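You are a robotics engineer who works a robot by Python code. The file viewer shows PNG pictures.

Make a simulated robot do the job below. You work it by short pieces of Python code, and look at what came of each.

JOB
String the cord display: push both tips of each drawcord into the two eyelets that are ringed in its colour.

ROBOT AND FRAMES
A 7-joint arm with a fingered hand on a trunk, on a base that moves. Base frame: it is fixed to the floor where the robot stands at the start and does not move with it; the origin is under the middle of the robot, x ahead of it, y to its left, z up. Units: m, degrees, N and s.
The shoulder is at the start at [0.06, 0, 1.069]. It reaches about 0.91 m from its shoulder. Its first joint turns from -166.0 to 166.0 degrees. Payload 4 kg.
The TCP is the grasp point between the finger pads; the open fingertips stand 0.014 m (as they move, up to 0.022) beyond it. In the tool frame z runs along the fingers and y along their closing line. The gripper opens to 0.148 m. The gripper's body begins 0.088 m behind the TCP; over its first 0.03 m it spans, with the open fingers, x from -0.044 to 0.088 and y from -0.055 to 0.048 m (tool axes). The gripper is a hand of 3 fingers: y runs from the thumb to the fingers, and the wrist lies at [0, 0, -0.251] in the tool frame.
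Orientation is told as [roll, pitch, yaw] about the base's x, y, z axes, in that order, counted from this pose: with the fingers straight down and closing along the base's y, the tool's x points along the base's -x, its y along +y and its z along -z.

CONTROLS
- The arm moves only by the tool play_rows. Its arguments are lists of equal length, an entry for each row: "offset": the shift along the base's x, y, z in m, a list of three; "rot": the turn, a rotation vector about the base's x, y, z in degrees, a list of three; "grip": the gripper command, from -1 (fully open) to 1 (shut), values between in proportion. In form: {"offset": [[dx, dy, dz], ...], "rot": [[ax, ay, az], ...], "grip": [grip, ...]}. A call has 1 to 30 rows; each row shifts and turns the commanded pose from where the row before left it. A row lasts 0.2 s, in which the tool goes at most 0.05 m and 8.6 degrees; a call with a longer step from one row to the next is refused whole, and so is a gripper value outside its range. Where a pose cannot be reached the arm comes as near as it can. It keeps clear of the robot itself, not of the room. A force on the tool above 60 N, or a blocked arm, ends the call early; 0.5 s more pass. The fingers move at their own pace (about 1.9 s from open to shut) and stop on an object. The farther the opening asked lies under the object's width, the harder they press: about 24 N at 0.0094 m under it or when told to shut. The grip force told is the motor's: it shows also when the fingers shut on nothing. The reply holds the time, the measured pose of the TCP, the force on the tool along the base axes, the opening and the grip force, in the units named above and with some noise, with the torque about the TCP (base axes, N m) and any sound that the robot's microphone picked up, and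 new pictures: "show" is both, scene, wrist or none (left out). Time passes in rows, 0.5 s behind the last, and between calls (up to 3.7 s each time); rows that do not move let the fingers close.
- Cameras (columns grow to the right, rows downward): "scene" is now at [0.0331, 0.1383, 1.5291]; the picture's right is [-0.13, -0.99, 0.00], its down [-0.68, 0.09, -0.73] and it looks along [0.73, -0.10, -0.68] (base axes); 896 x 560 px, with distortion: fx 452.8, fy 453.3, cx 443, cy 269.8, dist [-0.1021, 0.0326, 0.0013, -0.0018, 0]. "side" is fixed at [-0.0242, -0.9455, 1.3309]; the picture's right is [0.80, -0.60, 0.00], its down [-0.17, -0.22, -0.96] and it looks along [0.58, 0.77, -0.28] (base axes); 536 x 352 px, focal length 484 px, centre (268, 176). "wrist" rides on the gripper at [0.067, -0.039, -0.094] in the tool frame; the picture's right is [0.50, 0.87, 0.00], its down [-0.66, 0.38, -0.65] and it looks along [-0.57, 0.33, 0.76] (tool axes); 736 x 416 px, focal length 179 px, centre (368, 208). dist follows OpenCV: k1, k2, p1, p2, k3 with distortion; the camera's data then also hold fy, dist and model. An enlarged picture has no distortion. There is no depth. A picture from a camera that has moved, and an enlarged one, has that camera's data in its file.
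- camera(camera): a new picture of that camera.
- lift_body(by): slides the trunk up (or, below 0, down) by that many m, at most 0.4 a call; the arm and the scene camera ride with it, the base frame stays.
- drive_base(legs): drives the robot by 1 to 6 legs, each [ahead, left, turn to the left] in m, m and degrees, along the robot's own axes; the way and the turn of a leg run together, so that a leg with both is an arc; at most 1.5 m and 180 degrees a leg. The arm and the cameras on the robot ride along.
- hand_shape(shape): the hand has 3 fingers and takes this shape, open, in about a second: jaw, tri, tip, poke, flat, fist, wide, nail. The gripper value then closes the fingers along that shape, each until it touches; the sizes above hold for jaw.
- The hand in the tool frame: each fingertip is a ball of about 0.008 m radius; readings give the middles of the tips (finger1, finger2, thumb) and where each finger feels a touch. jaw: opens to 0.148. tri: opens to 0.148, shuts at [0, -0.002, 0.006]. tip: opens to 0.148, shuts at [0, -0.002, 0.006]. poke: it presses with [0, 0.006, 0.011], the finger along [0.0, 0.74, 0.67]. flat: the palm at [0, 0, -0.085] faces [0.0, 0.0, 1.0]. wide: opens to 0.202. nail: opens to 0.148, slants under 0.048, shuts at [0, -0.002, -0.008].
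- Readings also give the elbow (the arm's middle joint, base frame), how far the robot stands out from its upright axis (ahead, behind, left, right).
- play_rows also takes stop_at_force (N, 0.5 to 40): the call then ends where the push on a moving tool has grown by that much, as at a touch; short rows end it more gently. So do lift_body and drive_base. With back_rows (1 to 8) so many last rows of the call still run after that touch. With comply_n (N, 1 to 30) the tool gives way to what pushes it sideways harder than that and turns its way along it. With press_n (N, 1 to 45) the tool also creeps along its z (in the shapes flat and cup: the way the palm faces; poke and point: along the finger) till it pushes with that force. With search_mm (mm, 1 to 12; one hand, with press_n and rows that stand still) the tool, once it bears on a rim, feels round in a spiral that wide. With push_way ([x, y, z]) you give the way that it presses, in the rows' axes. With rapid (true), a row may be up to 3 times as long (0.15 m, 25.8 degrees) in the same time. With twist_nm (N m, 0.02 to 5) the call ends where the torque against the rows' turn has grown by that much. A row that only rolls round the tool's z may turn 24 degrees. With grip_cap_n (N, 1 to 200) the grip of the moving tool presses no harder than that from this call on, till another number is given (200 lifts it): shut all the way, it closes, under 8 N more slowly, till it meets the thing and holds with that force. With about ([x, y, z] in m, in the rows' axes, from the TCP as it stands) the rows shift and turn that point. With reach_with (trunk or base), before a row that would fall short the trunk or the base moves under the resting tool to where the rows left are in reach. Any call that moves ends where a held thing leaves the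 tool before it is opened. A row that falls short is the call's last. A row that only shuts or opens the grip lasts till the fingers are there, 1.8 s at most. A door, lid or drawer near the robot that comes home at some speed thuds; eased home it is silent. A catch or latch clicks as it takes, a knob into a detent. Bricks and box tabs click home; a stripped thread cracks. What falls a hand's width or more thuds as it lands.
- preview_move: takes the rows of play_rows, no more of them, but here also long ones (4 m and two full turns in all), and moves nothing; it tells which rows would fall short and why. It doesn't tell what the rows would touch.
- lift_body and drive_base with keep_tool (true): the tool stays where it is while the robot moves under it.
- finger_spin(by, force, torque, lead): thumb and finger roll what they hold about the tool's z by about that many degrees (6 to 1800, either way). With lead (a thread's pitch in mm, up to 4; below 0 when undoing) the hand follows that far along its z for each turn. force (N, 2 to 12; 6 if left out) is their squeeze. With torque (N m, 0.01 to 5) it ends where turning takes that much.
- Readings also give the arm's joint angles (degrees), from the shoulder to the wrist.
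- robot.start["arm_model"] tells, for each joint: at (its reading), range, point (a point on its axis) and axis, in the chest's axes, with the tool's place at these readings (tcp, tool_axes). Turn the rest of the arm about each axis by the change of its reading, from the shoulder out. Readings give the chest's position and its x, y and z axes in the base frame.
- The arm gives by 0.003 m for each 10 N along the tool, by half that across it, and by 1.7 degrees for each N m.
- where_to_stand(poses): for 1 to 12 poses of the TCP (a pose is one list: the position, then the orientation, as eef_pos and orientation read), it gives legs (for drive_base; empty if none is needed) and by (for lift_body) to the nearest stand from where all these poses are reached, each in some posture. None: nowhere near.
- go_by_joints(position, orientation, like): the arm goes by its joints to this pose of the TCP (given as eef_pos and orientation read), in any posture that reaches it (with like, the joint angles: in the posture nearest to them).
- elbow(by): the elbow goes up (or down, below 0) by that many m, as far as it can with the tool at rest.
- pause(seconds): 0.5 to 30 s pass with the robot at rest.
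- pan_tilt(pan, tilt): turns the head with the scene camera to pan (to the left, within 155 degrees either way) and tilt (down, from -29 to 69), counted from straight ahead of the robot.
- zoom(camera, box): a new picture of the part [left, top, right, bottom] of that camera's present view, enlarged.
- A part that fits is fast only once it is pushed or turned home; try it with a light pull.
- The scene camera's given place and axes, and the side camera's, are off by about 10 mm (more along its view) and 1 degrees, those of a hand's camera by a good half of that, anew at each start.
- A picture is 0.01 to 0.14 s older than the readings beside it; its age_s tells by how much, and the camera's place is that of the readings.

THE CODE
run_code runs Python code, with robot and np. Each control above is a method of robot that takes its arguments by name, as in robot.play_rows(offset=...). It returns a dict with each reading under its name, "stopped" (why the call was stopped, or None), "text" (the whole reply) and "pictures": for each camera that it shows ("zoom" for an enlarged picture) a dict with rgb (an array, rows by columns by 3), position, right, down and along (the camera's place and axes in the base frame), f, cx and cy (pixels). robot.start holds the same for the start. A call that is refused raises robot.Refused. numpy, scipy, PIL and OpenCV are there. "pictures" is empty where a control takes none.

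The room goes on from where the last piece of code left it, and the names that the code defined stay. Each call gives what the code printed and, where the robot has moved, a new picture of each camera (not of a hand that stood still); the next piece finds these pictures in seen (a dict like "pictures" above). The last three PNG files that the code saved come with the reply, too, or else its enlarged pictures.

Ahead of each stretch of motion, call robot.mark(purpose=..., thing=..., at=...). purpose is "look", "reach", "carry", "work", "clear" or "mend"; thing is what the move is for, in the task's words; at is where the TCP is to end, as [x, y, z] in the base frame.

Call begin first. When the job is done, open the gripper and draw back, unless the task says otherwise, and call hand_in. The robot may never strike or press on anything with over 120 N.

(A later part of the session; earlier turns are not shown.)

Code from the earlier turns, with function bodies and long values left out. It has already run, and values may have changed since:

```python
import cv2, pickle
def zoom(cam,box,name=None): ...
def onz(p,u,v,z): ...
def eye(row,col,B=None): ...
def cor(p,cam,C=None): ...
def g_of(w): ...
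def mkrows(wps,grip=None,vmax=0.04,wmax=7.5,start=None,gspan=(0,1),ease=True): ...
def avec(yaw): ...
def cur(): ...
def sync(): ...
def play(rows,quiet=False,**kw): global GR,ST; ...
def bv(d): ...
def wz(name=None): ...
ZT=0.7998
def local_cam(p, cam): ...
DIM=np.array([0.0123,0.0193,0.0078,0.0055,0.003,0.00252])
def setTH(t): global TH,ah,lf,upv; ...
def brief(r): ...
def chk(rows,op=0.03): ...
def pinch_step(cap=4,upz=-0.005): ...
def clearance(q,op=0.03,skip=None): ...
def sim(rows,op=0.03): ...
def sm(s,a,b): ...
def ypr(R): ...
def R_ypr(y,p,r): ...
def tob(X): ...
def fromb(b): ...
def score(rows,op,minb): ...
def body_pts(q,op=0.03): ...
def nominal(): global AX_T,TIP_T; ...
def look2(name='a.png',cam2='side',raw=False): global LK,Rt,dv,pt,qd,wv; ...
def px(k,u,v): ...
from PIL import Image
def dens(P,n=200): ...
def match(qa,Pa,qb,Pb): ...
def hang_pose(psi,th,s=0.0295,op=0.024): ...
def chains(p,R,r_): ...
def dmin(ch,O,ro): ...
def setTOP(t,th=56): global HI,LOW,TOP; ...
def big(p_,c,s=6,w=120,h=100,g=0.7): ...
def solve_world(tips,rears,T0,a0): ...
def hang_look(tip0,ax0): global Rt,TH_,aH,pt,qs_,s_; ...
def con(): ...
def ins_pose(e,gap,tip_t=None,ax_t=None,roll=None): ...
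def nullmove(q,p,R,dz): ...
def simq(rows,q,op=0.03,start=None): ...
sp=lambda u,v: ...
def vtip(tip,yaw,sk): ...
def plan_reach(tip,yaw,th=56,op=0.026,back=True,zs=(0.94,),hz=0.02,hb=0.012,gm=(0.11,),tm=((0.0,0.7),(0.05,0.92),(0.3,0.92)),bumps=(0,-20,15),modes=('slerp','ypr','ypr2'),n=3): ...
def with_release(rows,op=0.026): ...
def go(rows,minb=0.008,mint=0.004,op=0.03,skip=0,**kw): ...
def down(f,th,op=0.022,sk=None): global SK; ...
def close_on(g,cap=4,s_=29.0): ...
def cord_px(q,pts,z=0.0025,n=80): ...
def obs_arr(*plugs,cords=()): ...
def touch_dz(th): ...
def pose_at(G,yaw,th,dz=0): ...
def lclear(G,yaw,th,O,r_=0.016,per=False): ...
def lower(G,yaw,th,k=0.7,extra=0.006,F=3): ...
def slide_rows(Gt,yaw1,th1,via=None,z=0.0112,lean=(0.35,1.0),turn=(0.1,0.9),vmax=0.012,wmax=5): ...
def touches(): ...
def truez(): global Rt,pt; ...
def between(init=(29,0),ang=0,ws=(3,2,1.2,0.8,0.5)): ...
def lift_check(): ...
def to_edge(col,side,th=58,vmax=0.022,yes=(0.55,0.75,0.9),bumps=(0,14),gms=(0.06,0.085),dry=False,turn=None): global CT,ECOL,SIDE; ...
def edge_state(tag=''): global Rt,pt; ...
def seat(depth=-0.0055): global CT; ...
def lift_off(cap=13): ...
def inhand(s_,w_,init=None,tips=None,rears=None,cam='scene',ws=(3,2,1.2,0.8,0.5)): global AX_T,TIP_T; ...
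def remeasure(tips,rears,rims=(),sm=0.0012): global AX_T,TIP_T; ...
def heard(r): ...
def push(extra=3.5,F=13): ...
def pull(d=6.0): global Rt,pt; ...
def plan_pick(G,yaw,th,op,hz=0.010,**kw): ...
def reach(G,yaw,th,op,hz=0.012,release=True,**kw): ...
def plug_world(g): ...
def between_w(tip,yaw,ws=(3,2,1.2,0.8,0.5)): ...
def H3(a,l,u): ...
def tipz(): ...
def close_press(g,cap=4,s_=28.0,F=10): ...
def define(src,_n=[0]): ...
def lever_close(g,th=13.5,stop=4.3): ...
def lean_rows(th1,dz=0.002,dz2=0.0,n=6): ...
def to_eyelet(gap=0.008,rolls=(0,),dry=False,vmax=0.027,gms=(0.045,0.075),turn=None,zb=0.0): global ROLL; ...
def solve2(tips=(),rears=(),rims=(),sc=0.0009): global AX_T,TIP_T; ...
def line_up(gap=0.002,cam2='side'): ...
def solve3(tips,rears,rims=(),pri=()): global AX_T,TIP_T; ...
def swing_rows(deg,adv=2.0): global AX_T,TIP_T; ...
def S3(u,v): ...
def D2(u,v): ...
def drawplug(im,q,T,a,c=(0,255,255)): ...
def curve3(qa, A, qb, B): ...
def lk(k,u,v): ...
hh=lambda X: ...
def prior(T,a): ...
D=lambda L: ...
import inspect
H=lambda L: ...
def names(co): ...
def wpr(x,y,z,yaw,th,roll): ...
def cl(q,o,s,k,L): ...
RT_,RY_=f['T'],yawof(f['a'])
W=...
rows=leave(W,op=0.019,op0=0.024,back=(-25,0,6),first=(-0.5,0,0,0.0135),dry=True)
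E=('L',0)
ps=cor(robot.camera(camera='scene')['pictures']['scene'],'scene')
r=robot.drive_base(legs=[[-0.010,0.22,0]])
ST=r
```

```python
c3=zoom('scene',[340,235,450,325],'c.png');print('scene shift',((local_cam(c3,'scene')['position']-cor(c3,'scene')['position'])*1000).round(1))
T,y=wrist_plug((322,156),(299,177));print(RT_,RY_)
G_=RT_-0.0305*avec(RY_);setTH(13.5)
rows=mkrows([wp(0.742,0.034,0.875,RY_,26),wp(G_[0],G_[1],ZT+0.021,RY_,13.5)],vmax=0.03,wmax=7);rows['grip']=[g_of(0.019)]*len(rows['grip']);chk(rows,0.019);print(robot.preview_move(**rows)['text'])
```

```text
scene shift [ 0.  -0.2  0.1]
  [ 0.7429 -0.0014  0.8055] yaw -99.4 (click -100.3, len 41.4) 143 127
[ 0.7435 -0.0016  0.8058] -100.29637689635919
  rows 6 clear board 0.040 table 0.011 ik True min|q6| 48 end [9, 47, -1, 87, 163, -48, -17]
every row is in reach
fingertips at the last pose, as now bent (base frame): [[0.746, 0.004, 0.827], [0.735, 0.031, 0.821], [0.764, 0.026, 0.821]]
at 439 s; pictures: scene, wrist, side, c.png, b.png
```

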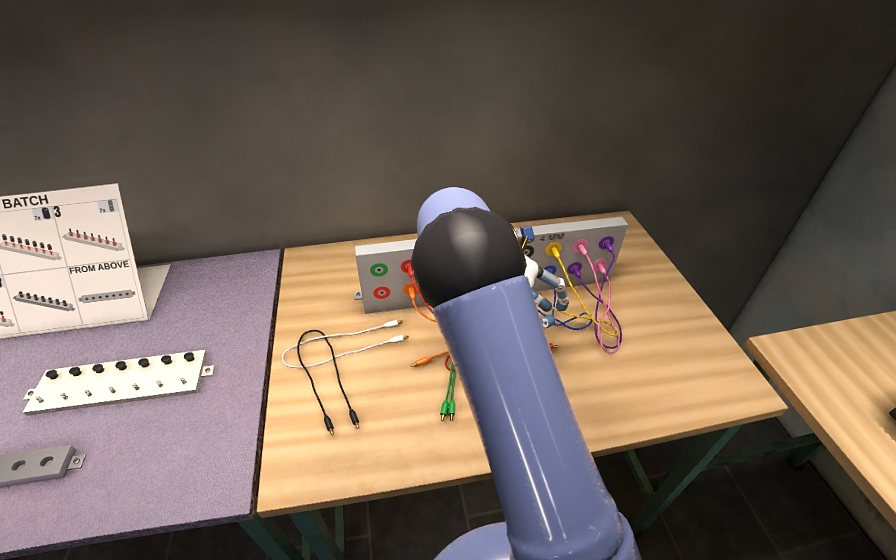

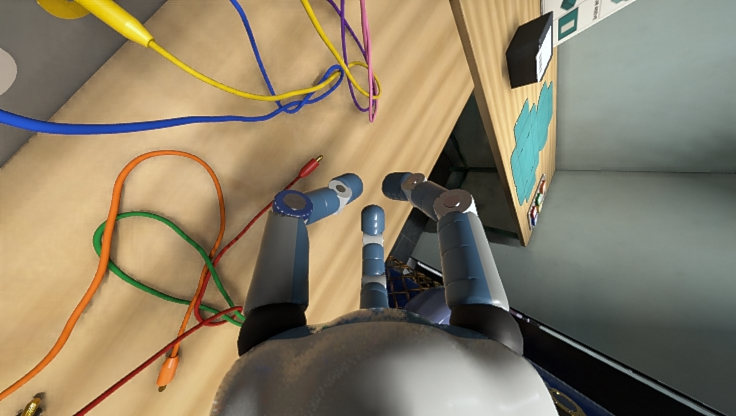

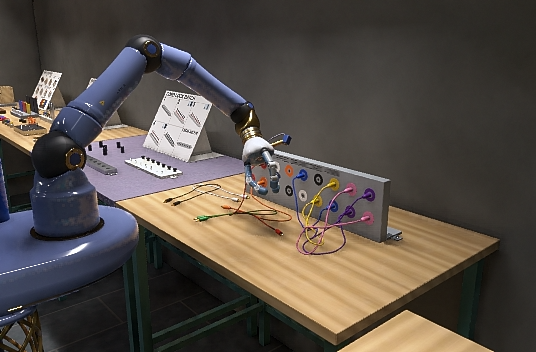

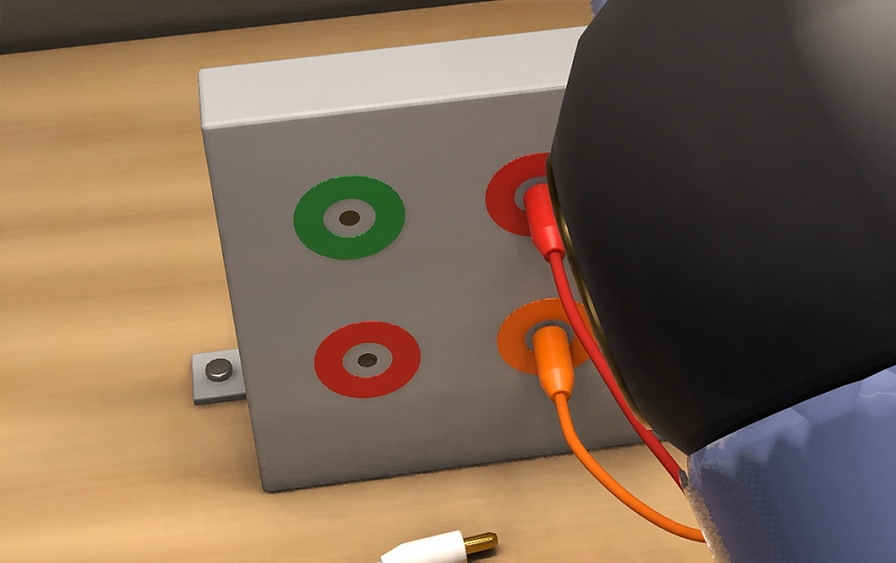

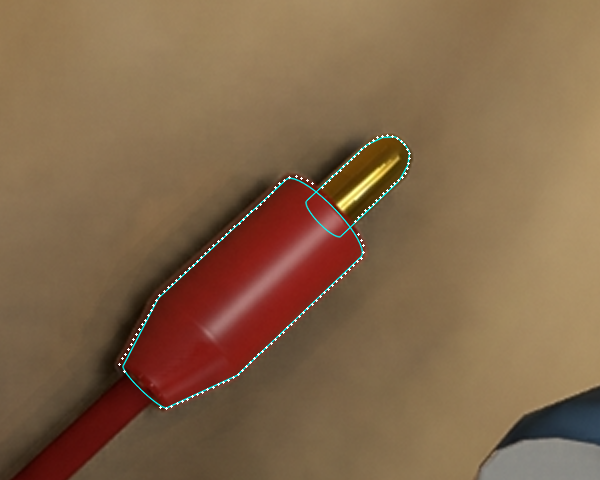

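```python
DIM[:]=[0.0123,0.0197,0.0080,0.0058,0.0032,0.0025];LT=DIM[:3].sum()
robot.mark(purpose='reach',thing='red drawcord tip',at=wp(G_[0],G_[1],ZT+0.010,RY_,13.5)[0].tolist())
go(rows,minb=0.004,mint=0.0,op=0.019,grip_cap_n=4);truez();g=fit_below(RT_,RY_)
```

```text
rows 6 clear board 0.040 table 0.011 ik True min|q6| 48 end [9, 47, -1, 87, 163, -48, -17]
t 440.5 tcp [0.7471, 0.0215, 0.83] F [-0.3, 0.1, 0.5] grip 0.0185 0.1 q [16, 47, 9, 87, 153, -49, -10]
  only 0 eyelets
  true z of tips [28.4, 22.6, 22.8] contacts [] cmd-true [ 0.4  0.3 -1.8]
tip [ 29.8  -1.3 -17.2] at 27 [  2.8  -1.3 -17.2] yaw 0.1 pitch -0.0 89 85
at 440 s; pictures: scene, wrist, side, a.png
```

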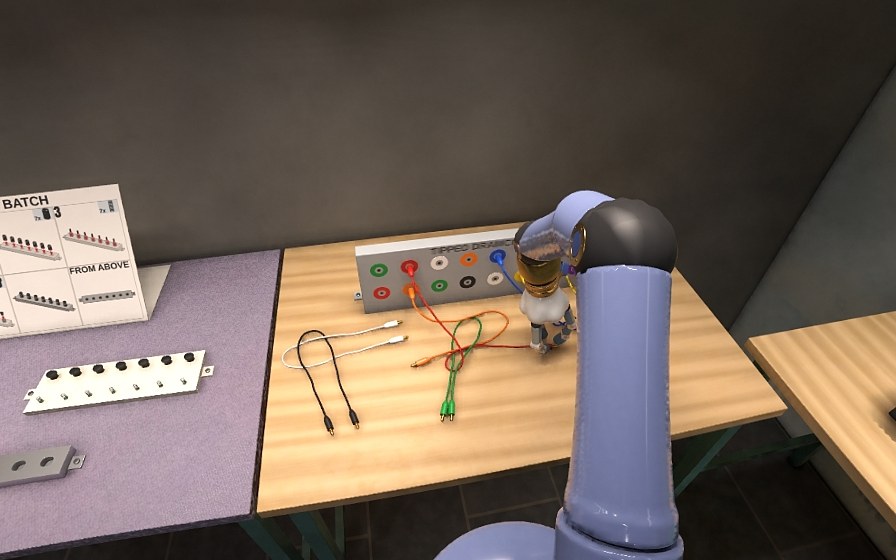

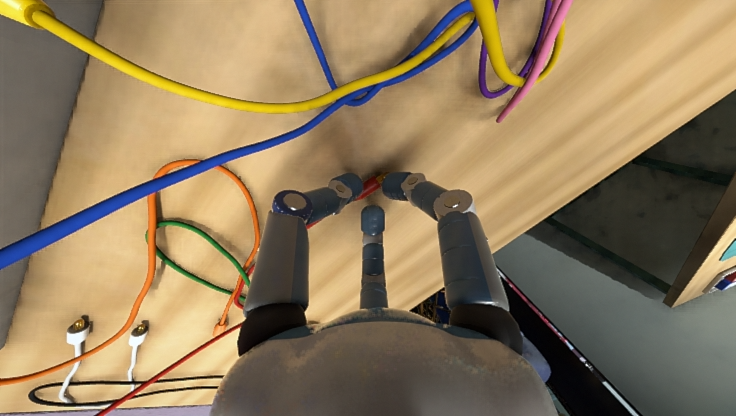

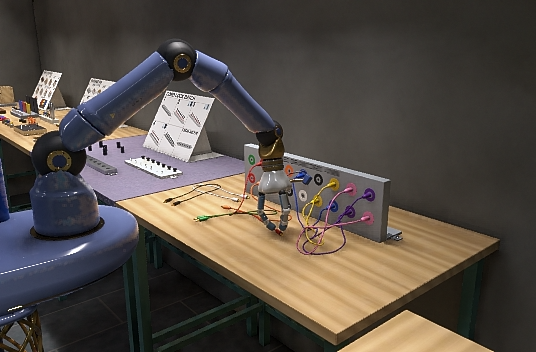

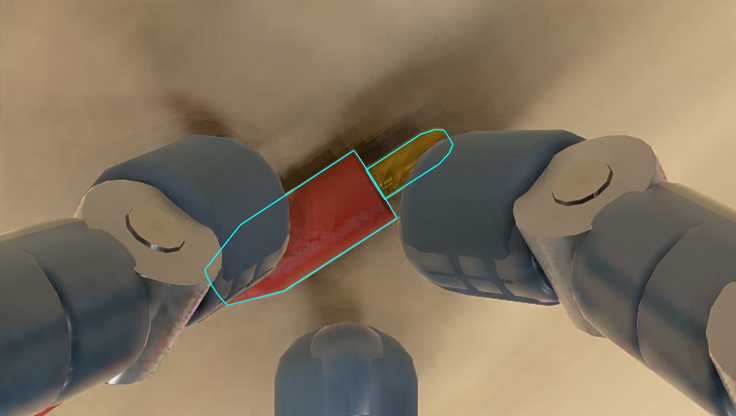

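```python
lever_close(g)
```

```text
shift [-1.4 -0.3 -7.2] turn 0.1 height 22.7
t 442.4 tcp [0.7472, 0.0219, 0.8155] F [1.7, -1.6, 8.2] grip 0.0178 3.7 q [21, 50, 16, 88, 145, -50, -5]
  centres [[25.1, -0.6, 7.0], [0.9, -12.0, 1.3], [0.4, 12.6, 1.5]] contacts [[23.3, 0.1, -1.7], [1.1, -6.0, 0.8], [-0.5, 8.3, -4.0]]
  only 0 eyelets
  true z of tips [15.7, 9.9, 10.3] contacts [7.0, 9.4, 4.7] cmd-true [-1.7 -0.4 -3.7]
at 442 s; pictures: scene, wrist, side, a.png
```

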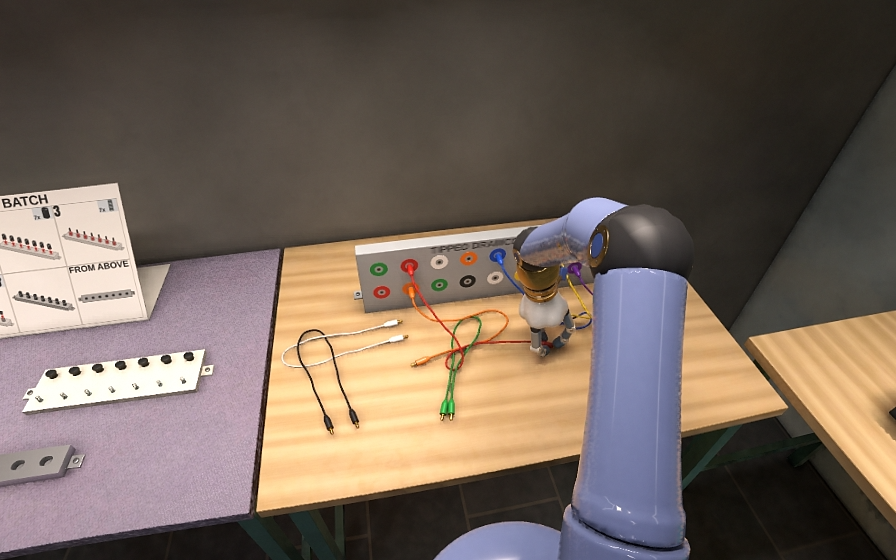

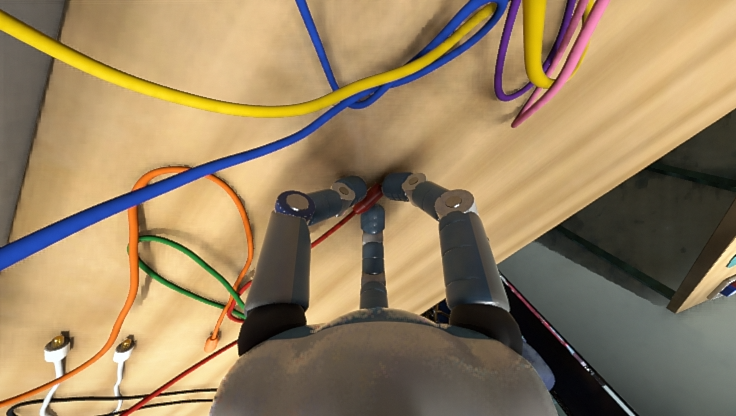

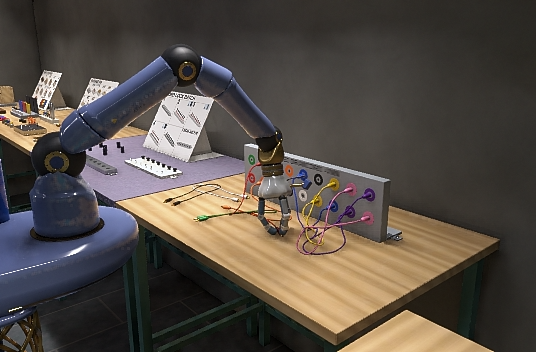

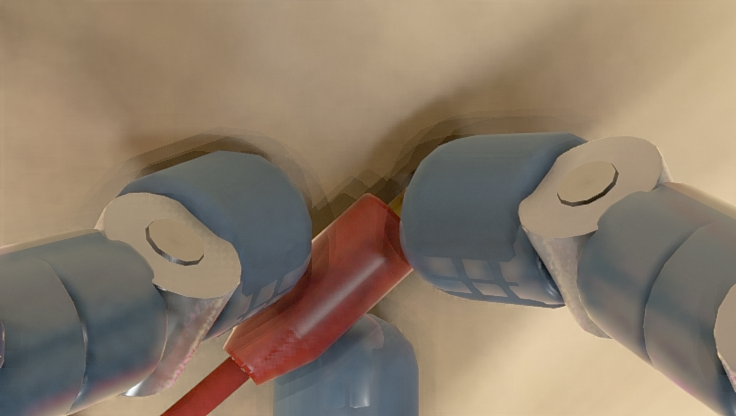

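```python
define(inspect.getsource(lean_up).replace("def lean_up(th=50,dyaw=0,n=6):","def lean_up(th=50,dyaw=0,n=6,z0=0.002):").replace("[0,0,0.002*min(1,s*2.5)","[0,0,z0*min(1,s*2.5)"))
lean_up(50,22,z0=0.0035)
c3=zoom('scene',[400,270,600,400],'c.png')
```

```text
rows 8 clear board 0.035 table -0.004 ik True min|q6| 50 end [-9, 52, -4, 99, 111, -51, 22]
t 444.4 tcp [0.7477, 0.0267, 0.8201] F [-0.4, 0.6, -0.5] grip 0.0159 2.9 q [-8, 52, -3, 99, 110, -52, 22]
  centres [[11.0, -0.1, 17.6], [-0.1, -12.0, 1.6], [-0.6, 12.6, 1.4]] contacts [[0.3, -6.3, 1.9], [0.1, 6.4, 1.7]]
  only 0 eyelets
  true z of tips [28.6, 12.6, 12.5] contacts [13.0, 12.8] cmd-true [-0.5  0.  -1. ]
at 444 s; pictures: scene, wrist, side, a.png, c.png
```

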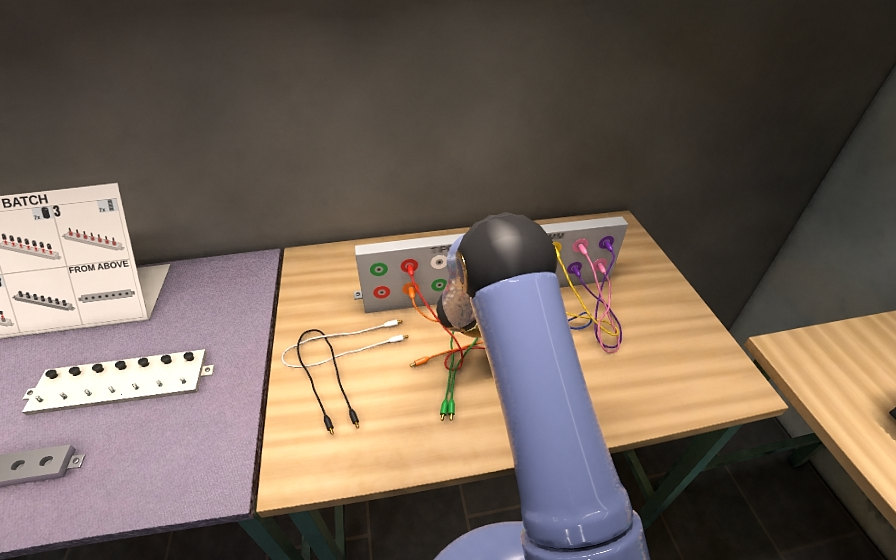

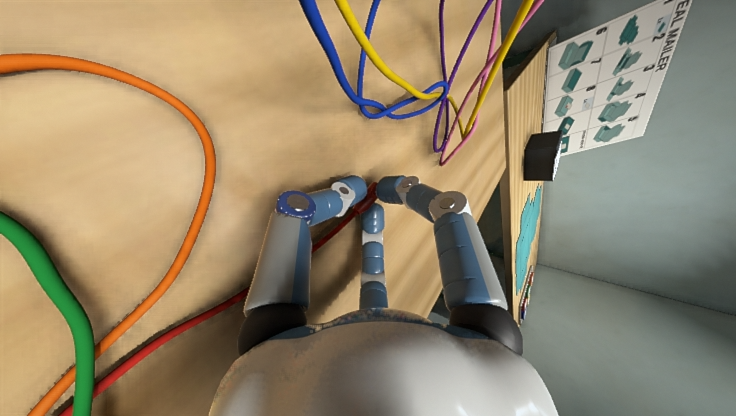

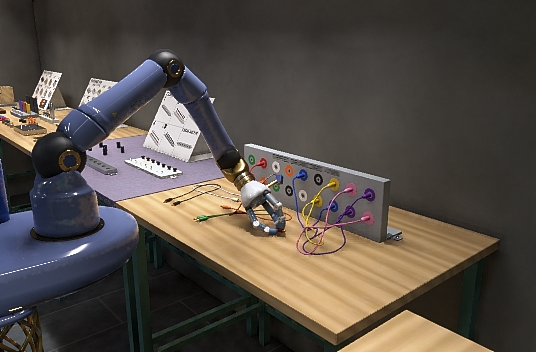

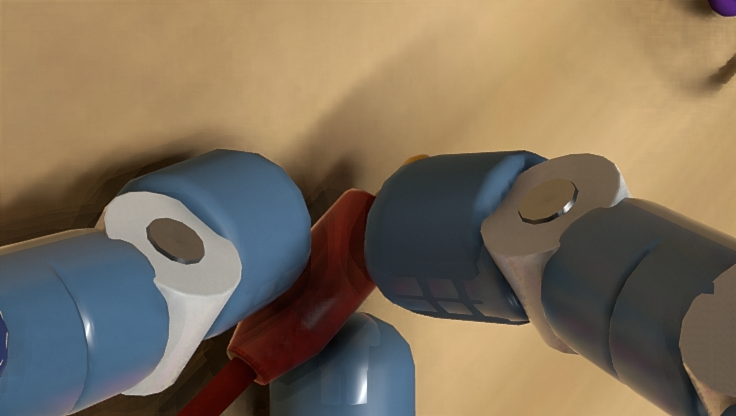

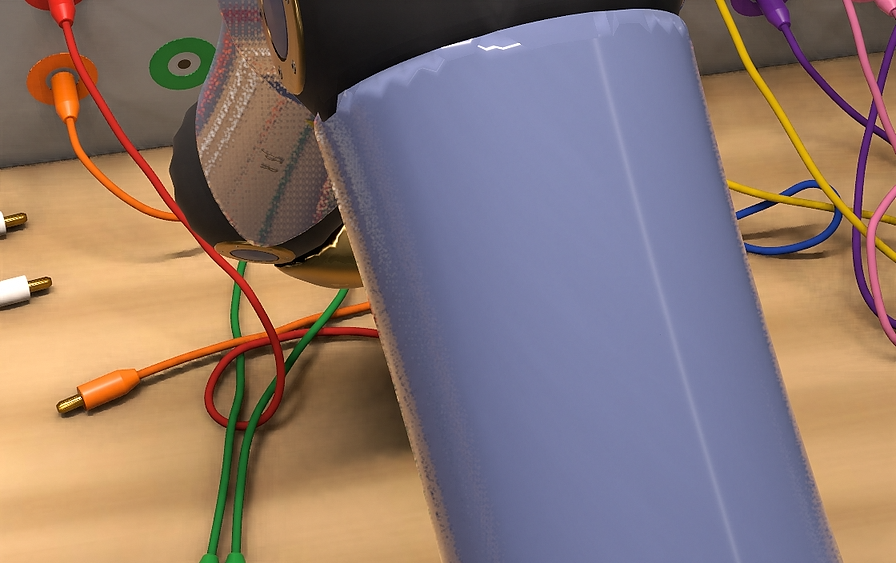

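```python
W=[wp(0.738,0.065,0.85,-62,51),wp(0.725,0.15,0.885,-30,53),wp(0.735,0.25,0.895,2,54),wp(0.785,0.335,0.875,8,54)]
rows=carry_by(W,gap=0.02,roll=0,dry=True);print(sim(rows,0.01)[1][::2].round())
```

```text
rows 18 board 0.022 table 0.013 ik True q6 15 margin 9 step 9 [-27.  42.  -7. 105.  43. -15.  35.]
  tip gap [156 156 155 155 154 153 152 148 144 139 134 128 117 103  84  59  32  20]
[[ -8.  52.  -3.  99. 110. -52.  22.]
 [-12.  45.  -4. 110. 101. -47.  26.]
 [-16.  37.  -5. 121.  86. -43.  32.]
 [-19.  32.  -5. 129.  69. -41.  39.]
 [-18.  29.  -3. 135.  51. -41.  45.]
 [-15.  27.   0. 137.  34. -40.  49.]
 [-13.  27.   3. 137.  20. -39.  51.]
 [-18.  32.   4. 130.  24. -37.  48.]
 [-21.  38.   2. 117.  30. -28.  43.]
 [-27.  42.  -7. 105.  43. -15.  35.]]
at 444 s; pictures: none, as the robot has not moved
```

```python
W=[wp(0.738,0.065,0.85,-62,51),wpr(0.725,0.15,0.885,-30,53,2),wpr(0.738,0.245,0.893,0,54,6)]
rows=carry_by(W+[wpr(0.785,0.335,0.875,6,54,10)],gap=0.012,roll=10,dry=True)
robot.mark(purpose='carry',thing='red drawcord tip',at=ins_pose(E,0.012)[0].tolist())
go(mkrows(W,vmax=0.028,wmax=7.5),minb=0.004,mint=-0.002,op=0.006,grip_cap_n=9);con();wz('w.png')
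s3=zoom('side',[180,160,300,238]);Image.fromarray(cv2.resize(s3['rgb'],None,fx=2,fy=2,interpolation=cv2.INTER_CUBIC)).save('s.png')
```

```text
rows 18 board 0.014 table 0.013 ik True q6 17 margin 11 step 13 [-34.  45. -13. 100.  73. -17.   3.]
  tip gap [156 156 155 155 154 153 151 148 143 137 130 122 111  98  78  52  24  12]
  rows 12 clear board 0.044 table 0.013 ik True min|q6| 40 end [-17, 28, 1, 136, 30, -40, 42]
t 447.3 tcp [0.7386, 0.2455, 0.9042] F [0.1, -0.5, -0.1] grip 0.0146 6.4 q [-16, 28, 2, 135, 31, -39, 41]
  centres [[11.0, -0.2, 15.7], [-0.1, -11.4, 2.4], [0.1, 11.1, 1.2]] contacts [[15.4, 0.3, 8.1], [0.7, -6.6, 1.9], [0.2, 5.7, 1.4]]
at 447 s; pictures: scene, wrist, side, w.png, s.png
```

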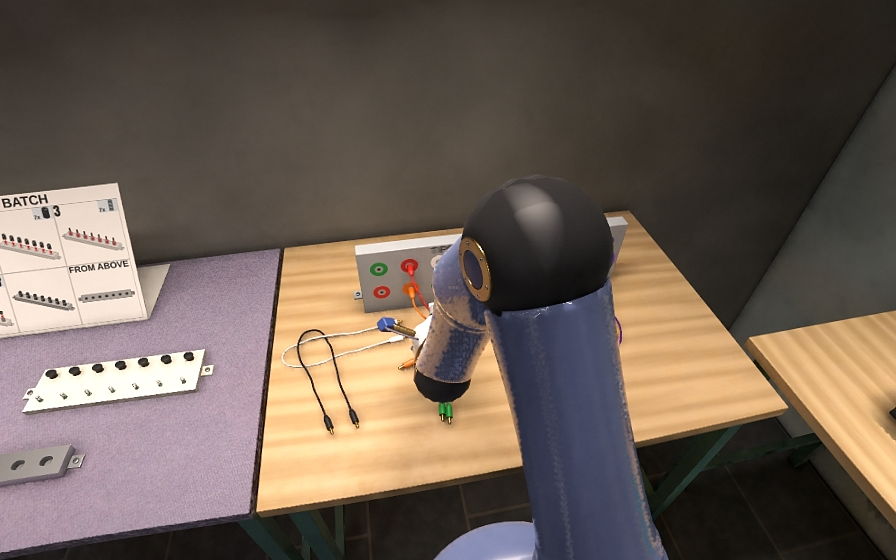

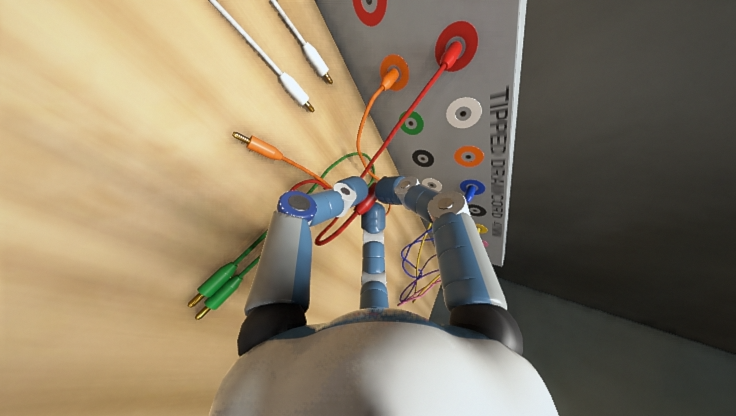

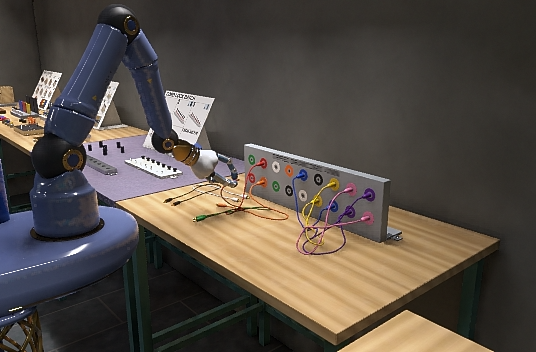

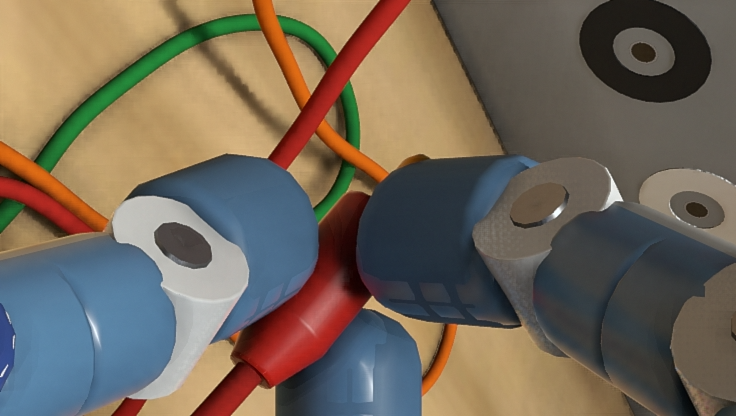

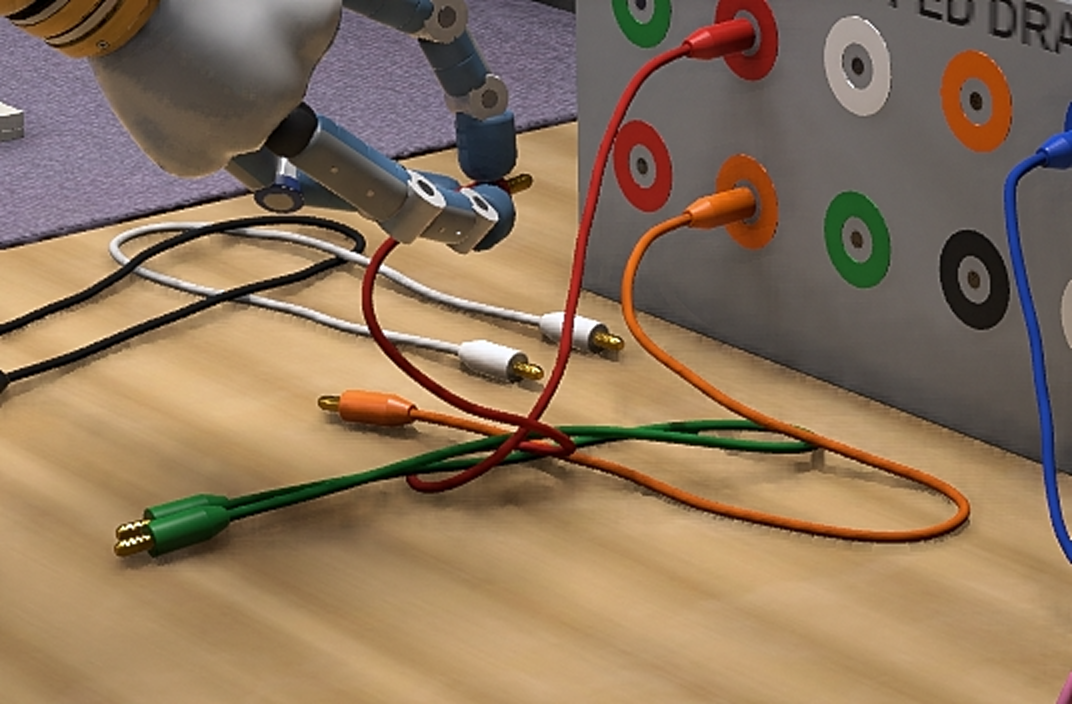

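```python
carry_by([wpr(0.765,0.315,0.882,10,54,10)],gap=0.012,roll=10,vmax=0.02)
s3=zoom('side',[180,160,300,238]);Image.fromarray(cv2.resize(s3['rgb'],None,fx=2,fy=2,interpolation=cv2.INTER_CUBIC)).save('s.png')
```

```text
rows 10 clear board 0.014 table 0.048 ik True min|q6| 16 end [-35, 45, -13, 100, 73, -16, 3]
t 449.8 tcp [0.8495, 0.3461, 0.8694] F [0.3, -0.5, -0.1] grip 0.0136 5.9 q [-35, 45, -14, 100, 74, -16, 2]
  centres [[10.1, -0.9, 15.3], [-0.1, -11.4, 2.4], [0.1, 11.1, 1.2]] contacts [[13.3, -0.5, 8.4], [0.8, -5.9, 2.3], [0.5, 5.2, 1.7]]
hole - tip [ 9.4  0.2 -0.4] axis [ 1.     -0.0008 -0.0024] cmd-true [-2.6  0.1 -0.5]
at 450 s; pictures: scene, wrist, side, a.png, s.png
```

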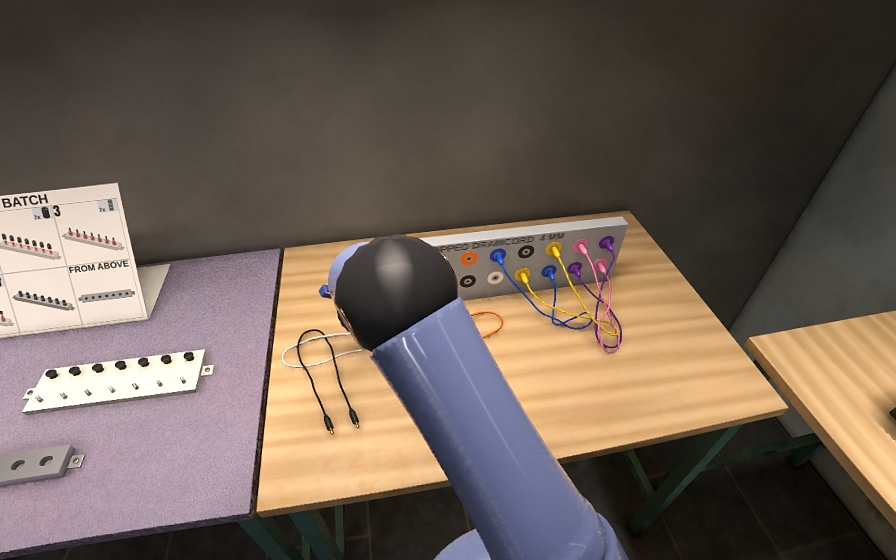

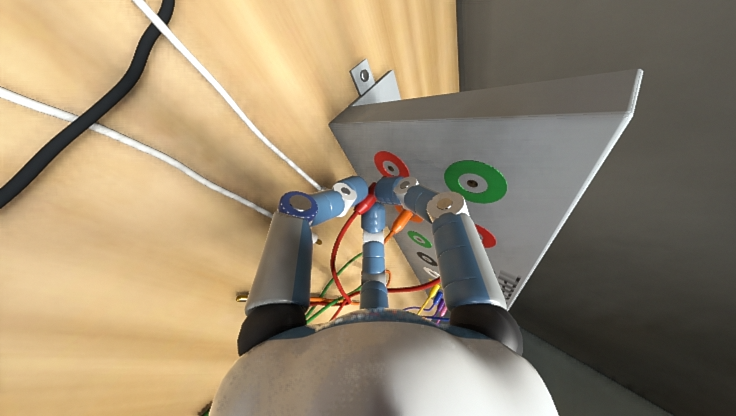

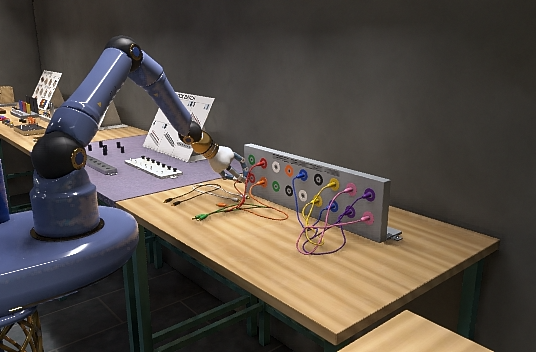

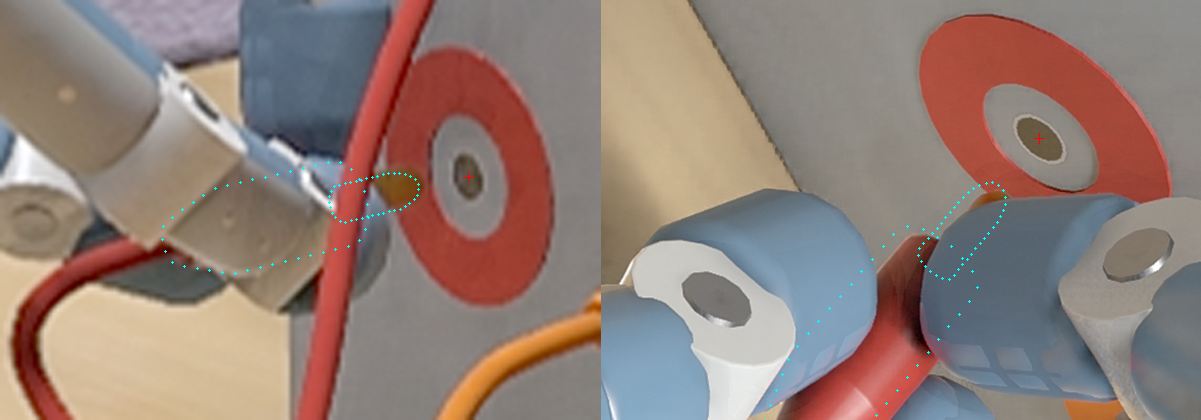

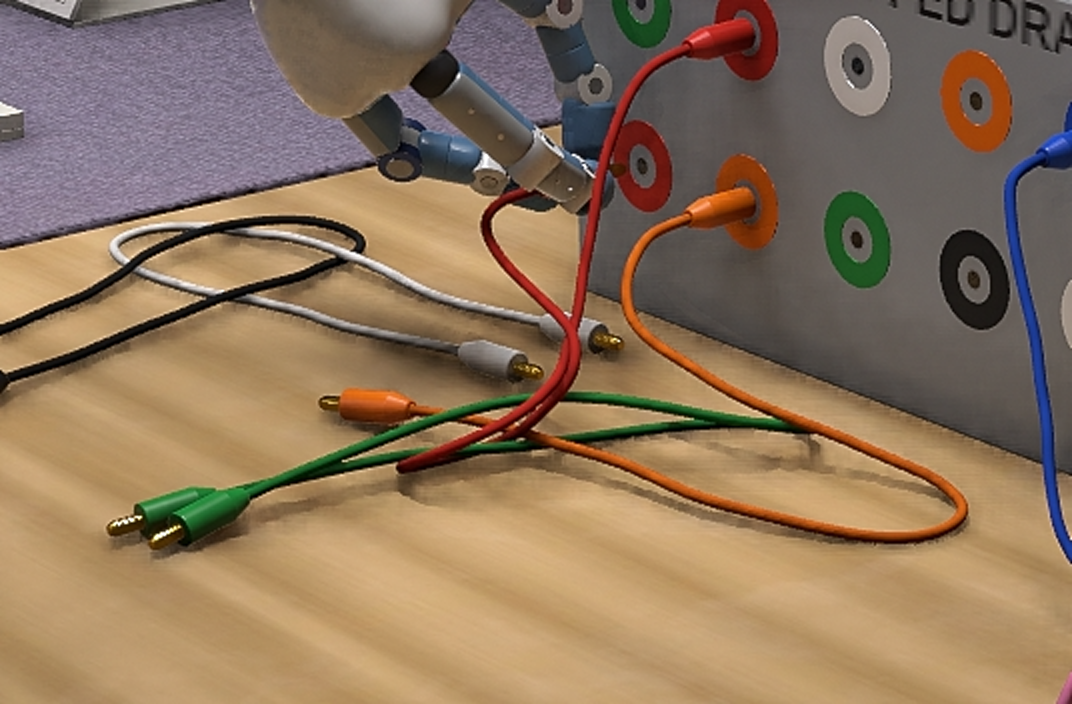

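```python
define('''
def look3(cam2='side',box=(315,155,438,225)):
    # large crops for outline clicks: left cam2, right wrist
    global LK
    w=zoom('wrist',list(box));q1=wworld(w,(pt,Rt));d=zoom_at(cam2,pt,6);q0_=local_cam(d,cam2);c=pt+Rt@(TIP_T-0.017*AX_T);ims=[];LK=[]
    for q,p_,s,w_,h_ in((q0_,d,6.0 if cam2=='side' else 5.0,100 if cam2=='side' else 120,100 if cam2=='side' else 120),(q1,w,2.0,300,300)):
        im,o=cropat(p_,proj(q,c)[0],s,w_,h_);im=np.ascontiguousarray((255*(im/255)**0.7).astype('uint8'));ims.append(im);LK.append((q,o))
        hh=(proj(q,eye(*E))[0]-o[:2])*s;cv2.drawMarker(im,(int(hh[0]),int(hh[1])),(0,255,255),cv2.MARKER_CROSS,6,1)
    Image.fromarray(np.hstack(ims)).save('/tmp/b.png')
def fit3(s0=(),p0=(),s1=(),p1=(),r0=(),r1=(),t0=(),t1=(),sm=0.0012):
    global TIP_T,AX_T
    P=lkp(0,0,s0)+lkp(0,1,p0)+lkp(1,0,s1)+lkp(1,1,p1)+lkp(0,2,r0)+lkp(1,2,r1)+lkp(0,3,t0)+lkp(1,3,t1)
    f=silfit(P,pt+Rt@TIP_T,Rt@AX_T,midlow(),sm,scale=False);TIP_T,AX_T=Rt.T@(f['T']-pt),Rt.T@f['a']
    Image.fromarray(np.hstack([cv2.resize(overlay(LK[k][0],f,None,k),(500,400)) for k in(0,1)])).save('/tmp/a.png')
''')
look3()
```

```text
at 450 s; pictures: b.png
```

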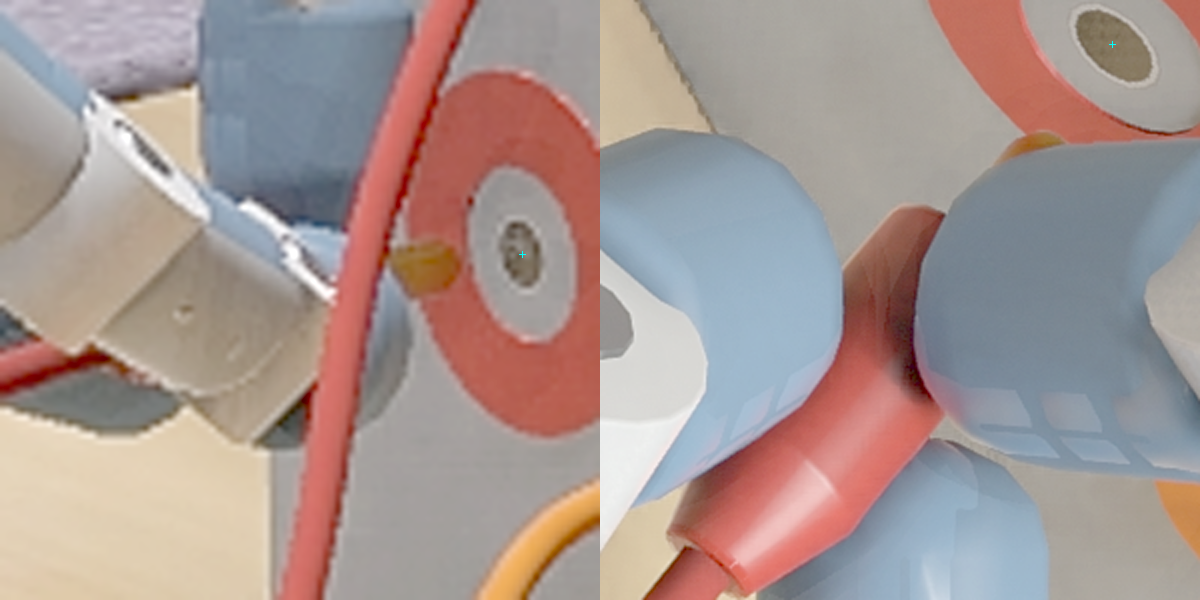

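```python
fit3(p0=[(395,250),(420,241),(445,242),(460,262),(453,283),(425,293),(408,296)],s1=[(843,270),(870,236),(897,207),(920,204),(944,212),(944,417),(900,472),(852,534),(800,567),(745,597),(667,535),(690,483)],p1=[(997,162),(1015,140),(1040,130),(1064,140)],r1=[(707,564)])
aim(0.002)
```

```text
hole-tip [ 9.4 -0.8 -1.3] axis [ 1.     -0.0022 -0.0076] hand [29.2 -1.1  3.1] off z 43.7 scale [0. 0.] sd [0.2 0.2 0.2] res 1.3
t 450.5 tcp [0.857, 0.3487, 0.8664] F [0.3, -0.4, -0.5] grip 0.015 6.1 q [-34, 47, -13, 100, 67, -18, 10]
  centres [[10.1, -0.9, 15.3], [-0.1, -11.4, 2.4], [0.1, 11.1, 1.2]] contacts [[14.0, -1.6, 8.3], [0.1, -6.3, 2.1], [-0.0, 5.2, 1.2]]
hole - tip [2.  0.1 0.7] axis [ 0.9996 -0.0027  0.0285] cmd-true [-2.6  0.3  0.2]
at 451 s; pictures: scene, wrist, side, a.png
```

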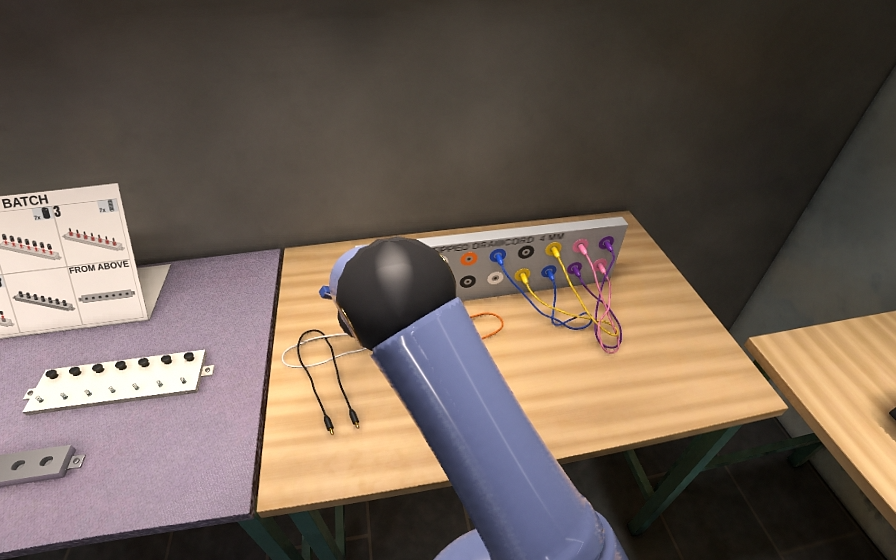

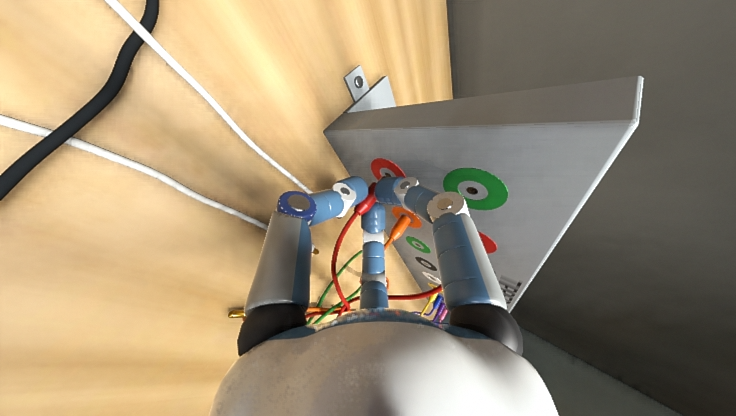

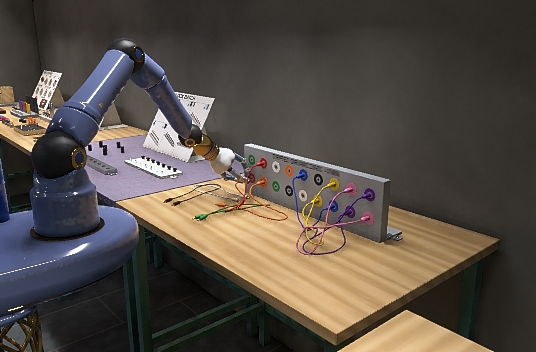

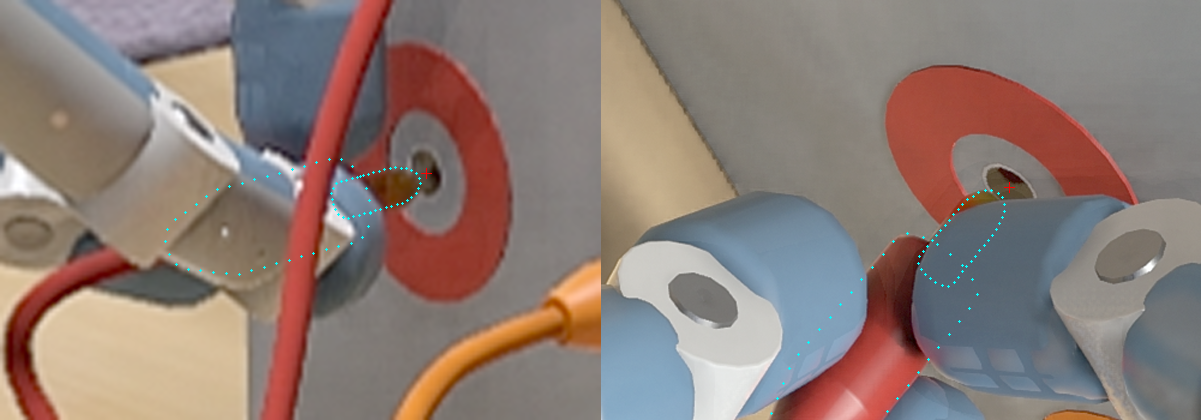

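```python
start_in(6.5,F=5);look3();print(bv(midlow()-eye(*E)))
```

```text
t 452.2 tcp [0.8654, 0.3467, 0.8656] F [-2.4, -0.1, 0.2] grip 0.0149 9.0 q [-34, 48, -14, 98, 68, -17, 8]
  centres [[10.1, -0.9, 15.3], [-0.1, -11.4, 2.4], [0.1, 11.1, 1.2]] contacts [[13.9, -0.5, 8.9], [-0.3, -6.8, 1.3], [0.8, 6.0, 1.8]]
  force [-2.4 -0.   0.2] []
  only 2 eyelets
hole - tip [-5.8 -0.2 -0.5] axis [ 0.9996 -0.0045  0.0296] cmd-true [-1.2  0.1 -0.4]
[-23.4  -0.8   0. ]
at 452 s; pictures: scene, wrist, side, a.png, b.png
```

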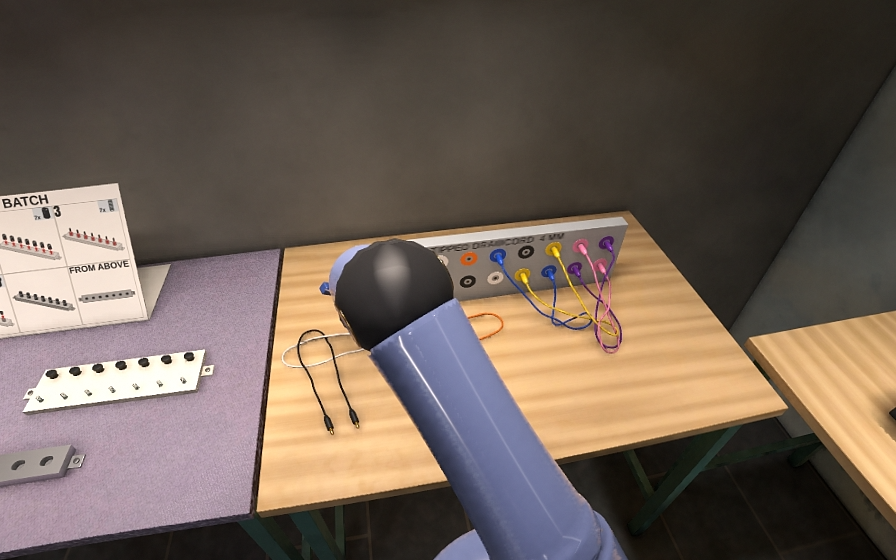

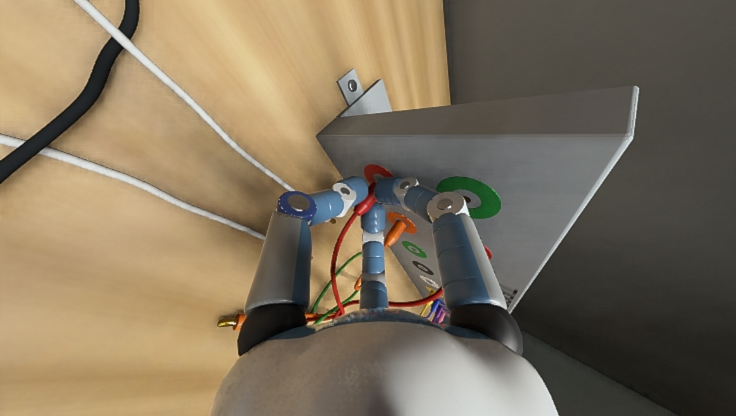

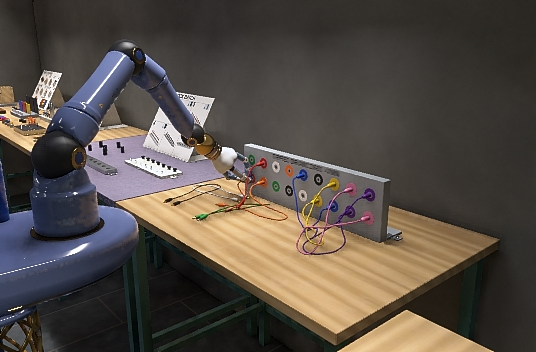

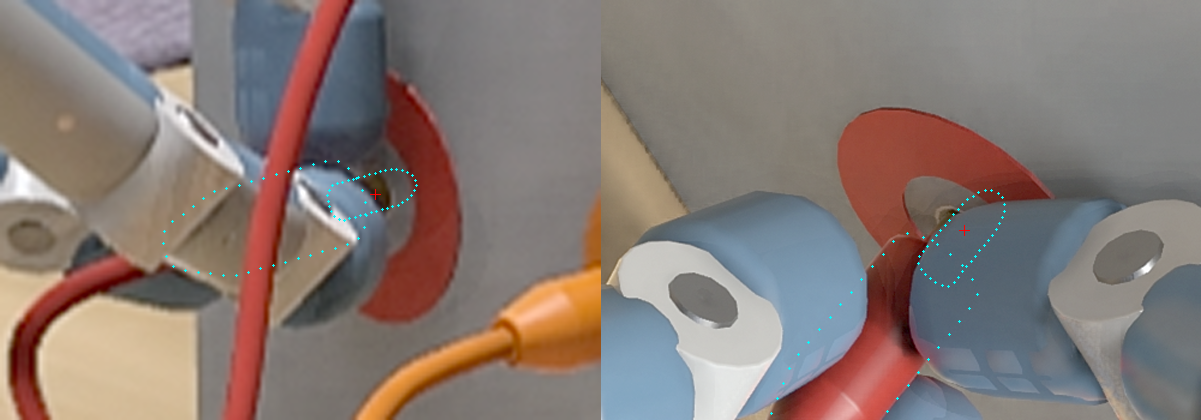

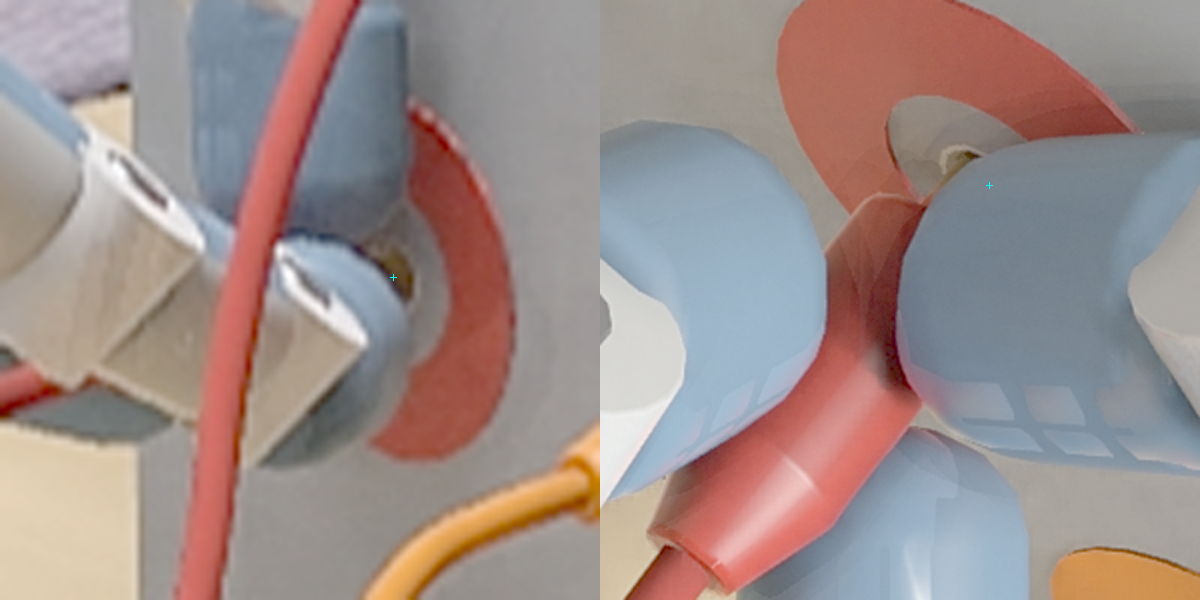

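```python
recentre(5.7,s=28.5,off=23,sag=0.06);con()
```

```text
rows 5 clear board -0.004 table 0.031 ik True min|q6| 17 end [-27, 54, -2, 107, 31, -54, 41]
t 453.7 tcp [0.8589, 0.3464, 0.86] F [1.2, 0.0, 1.1] grip 0.0197 0.1 q [-27, 54, -2, 108, 31, -54, 41]
hole - tip [-5.6  0.  -0. ] axis [ 0.998  -0.0016  0.063 ] cmd-true [-1.2  0.   0. ]
  centre [-22.8   0.   -1.8]
  centres [[12.7, -0.4, 18.5], [-1.2, -13.9, 0.5], [-0.8, 14.2, 1.2]] contacts [[10.9, -1.8, 11.5]]
at 454 s; pictures: scene, wrist, side, a.png
```

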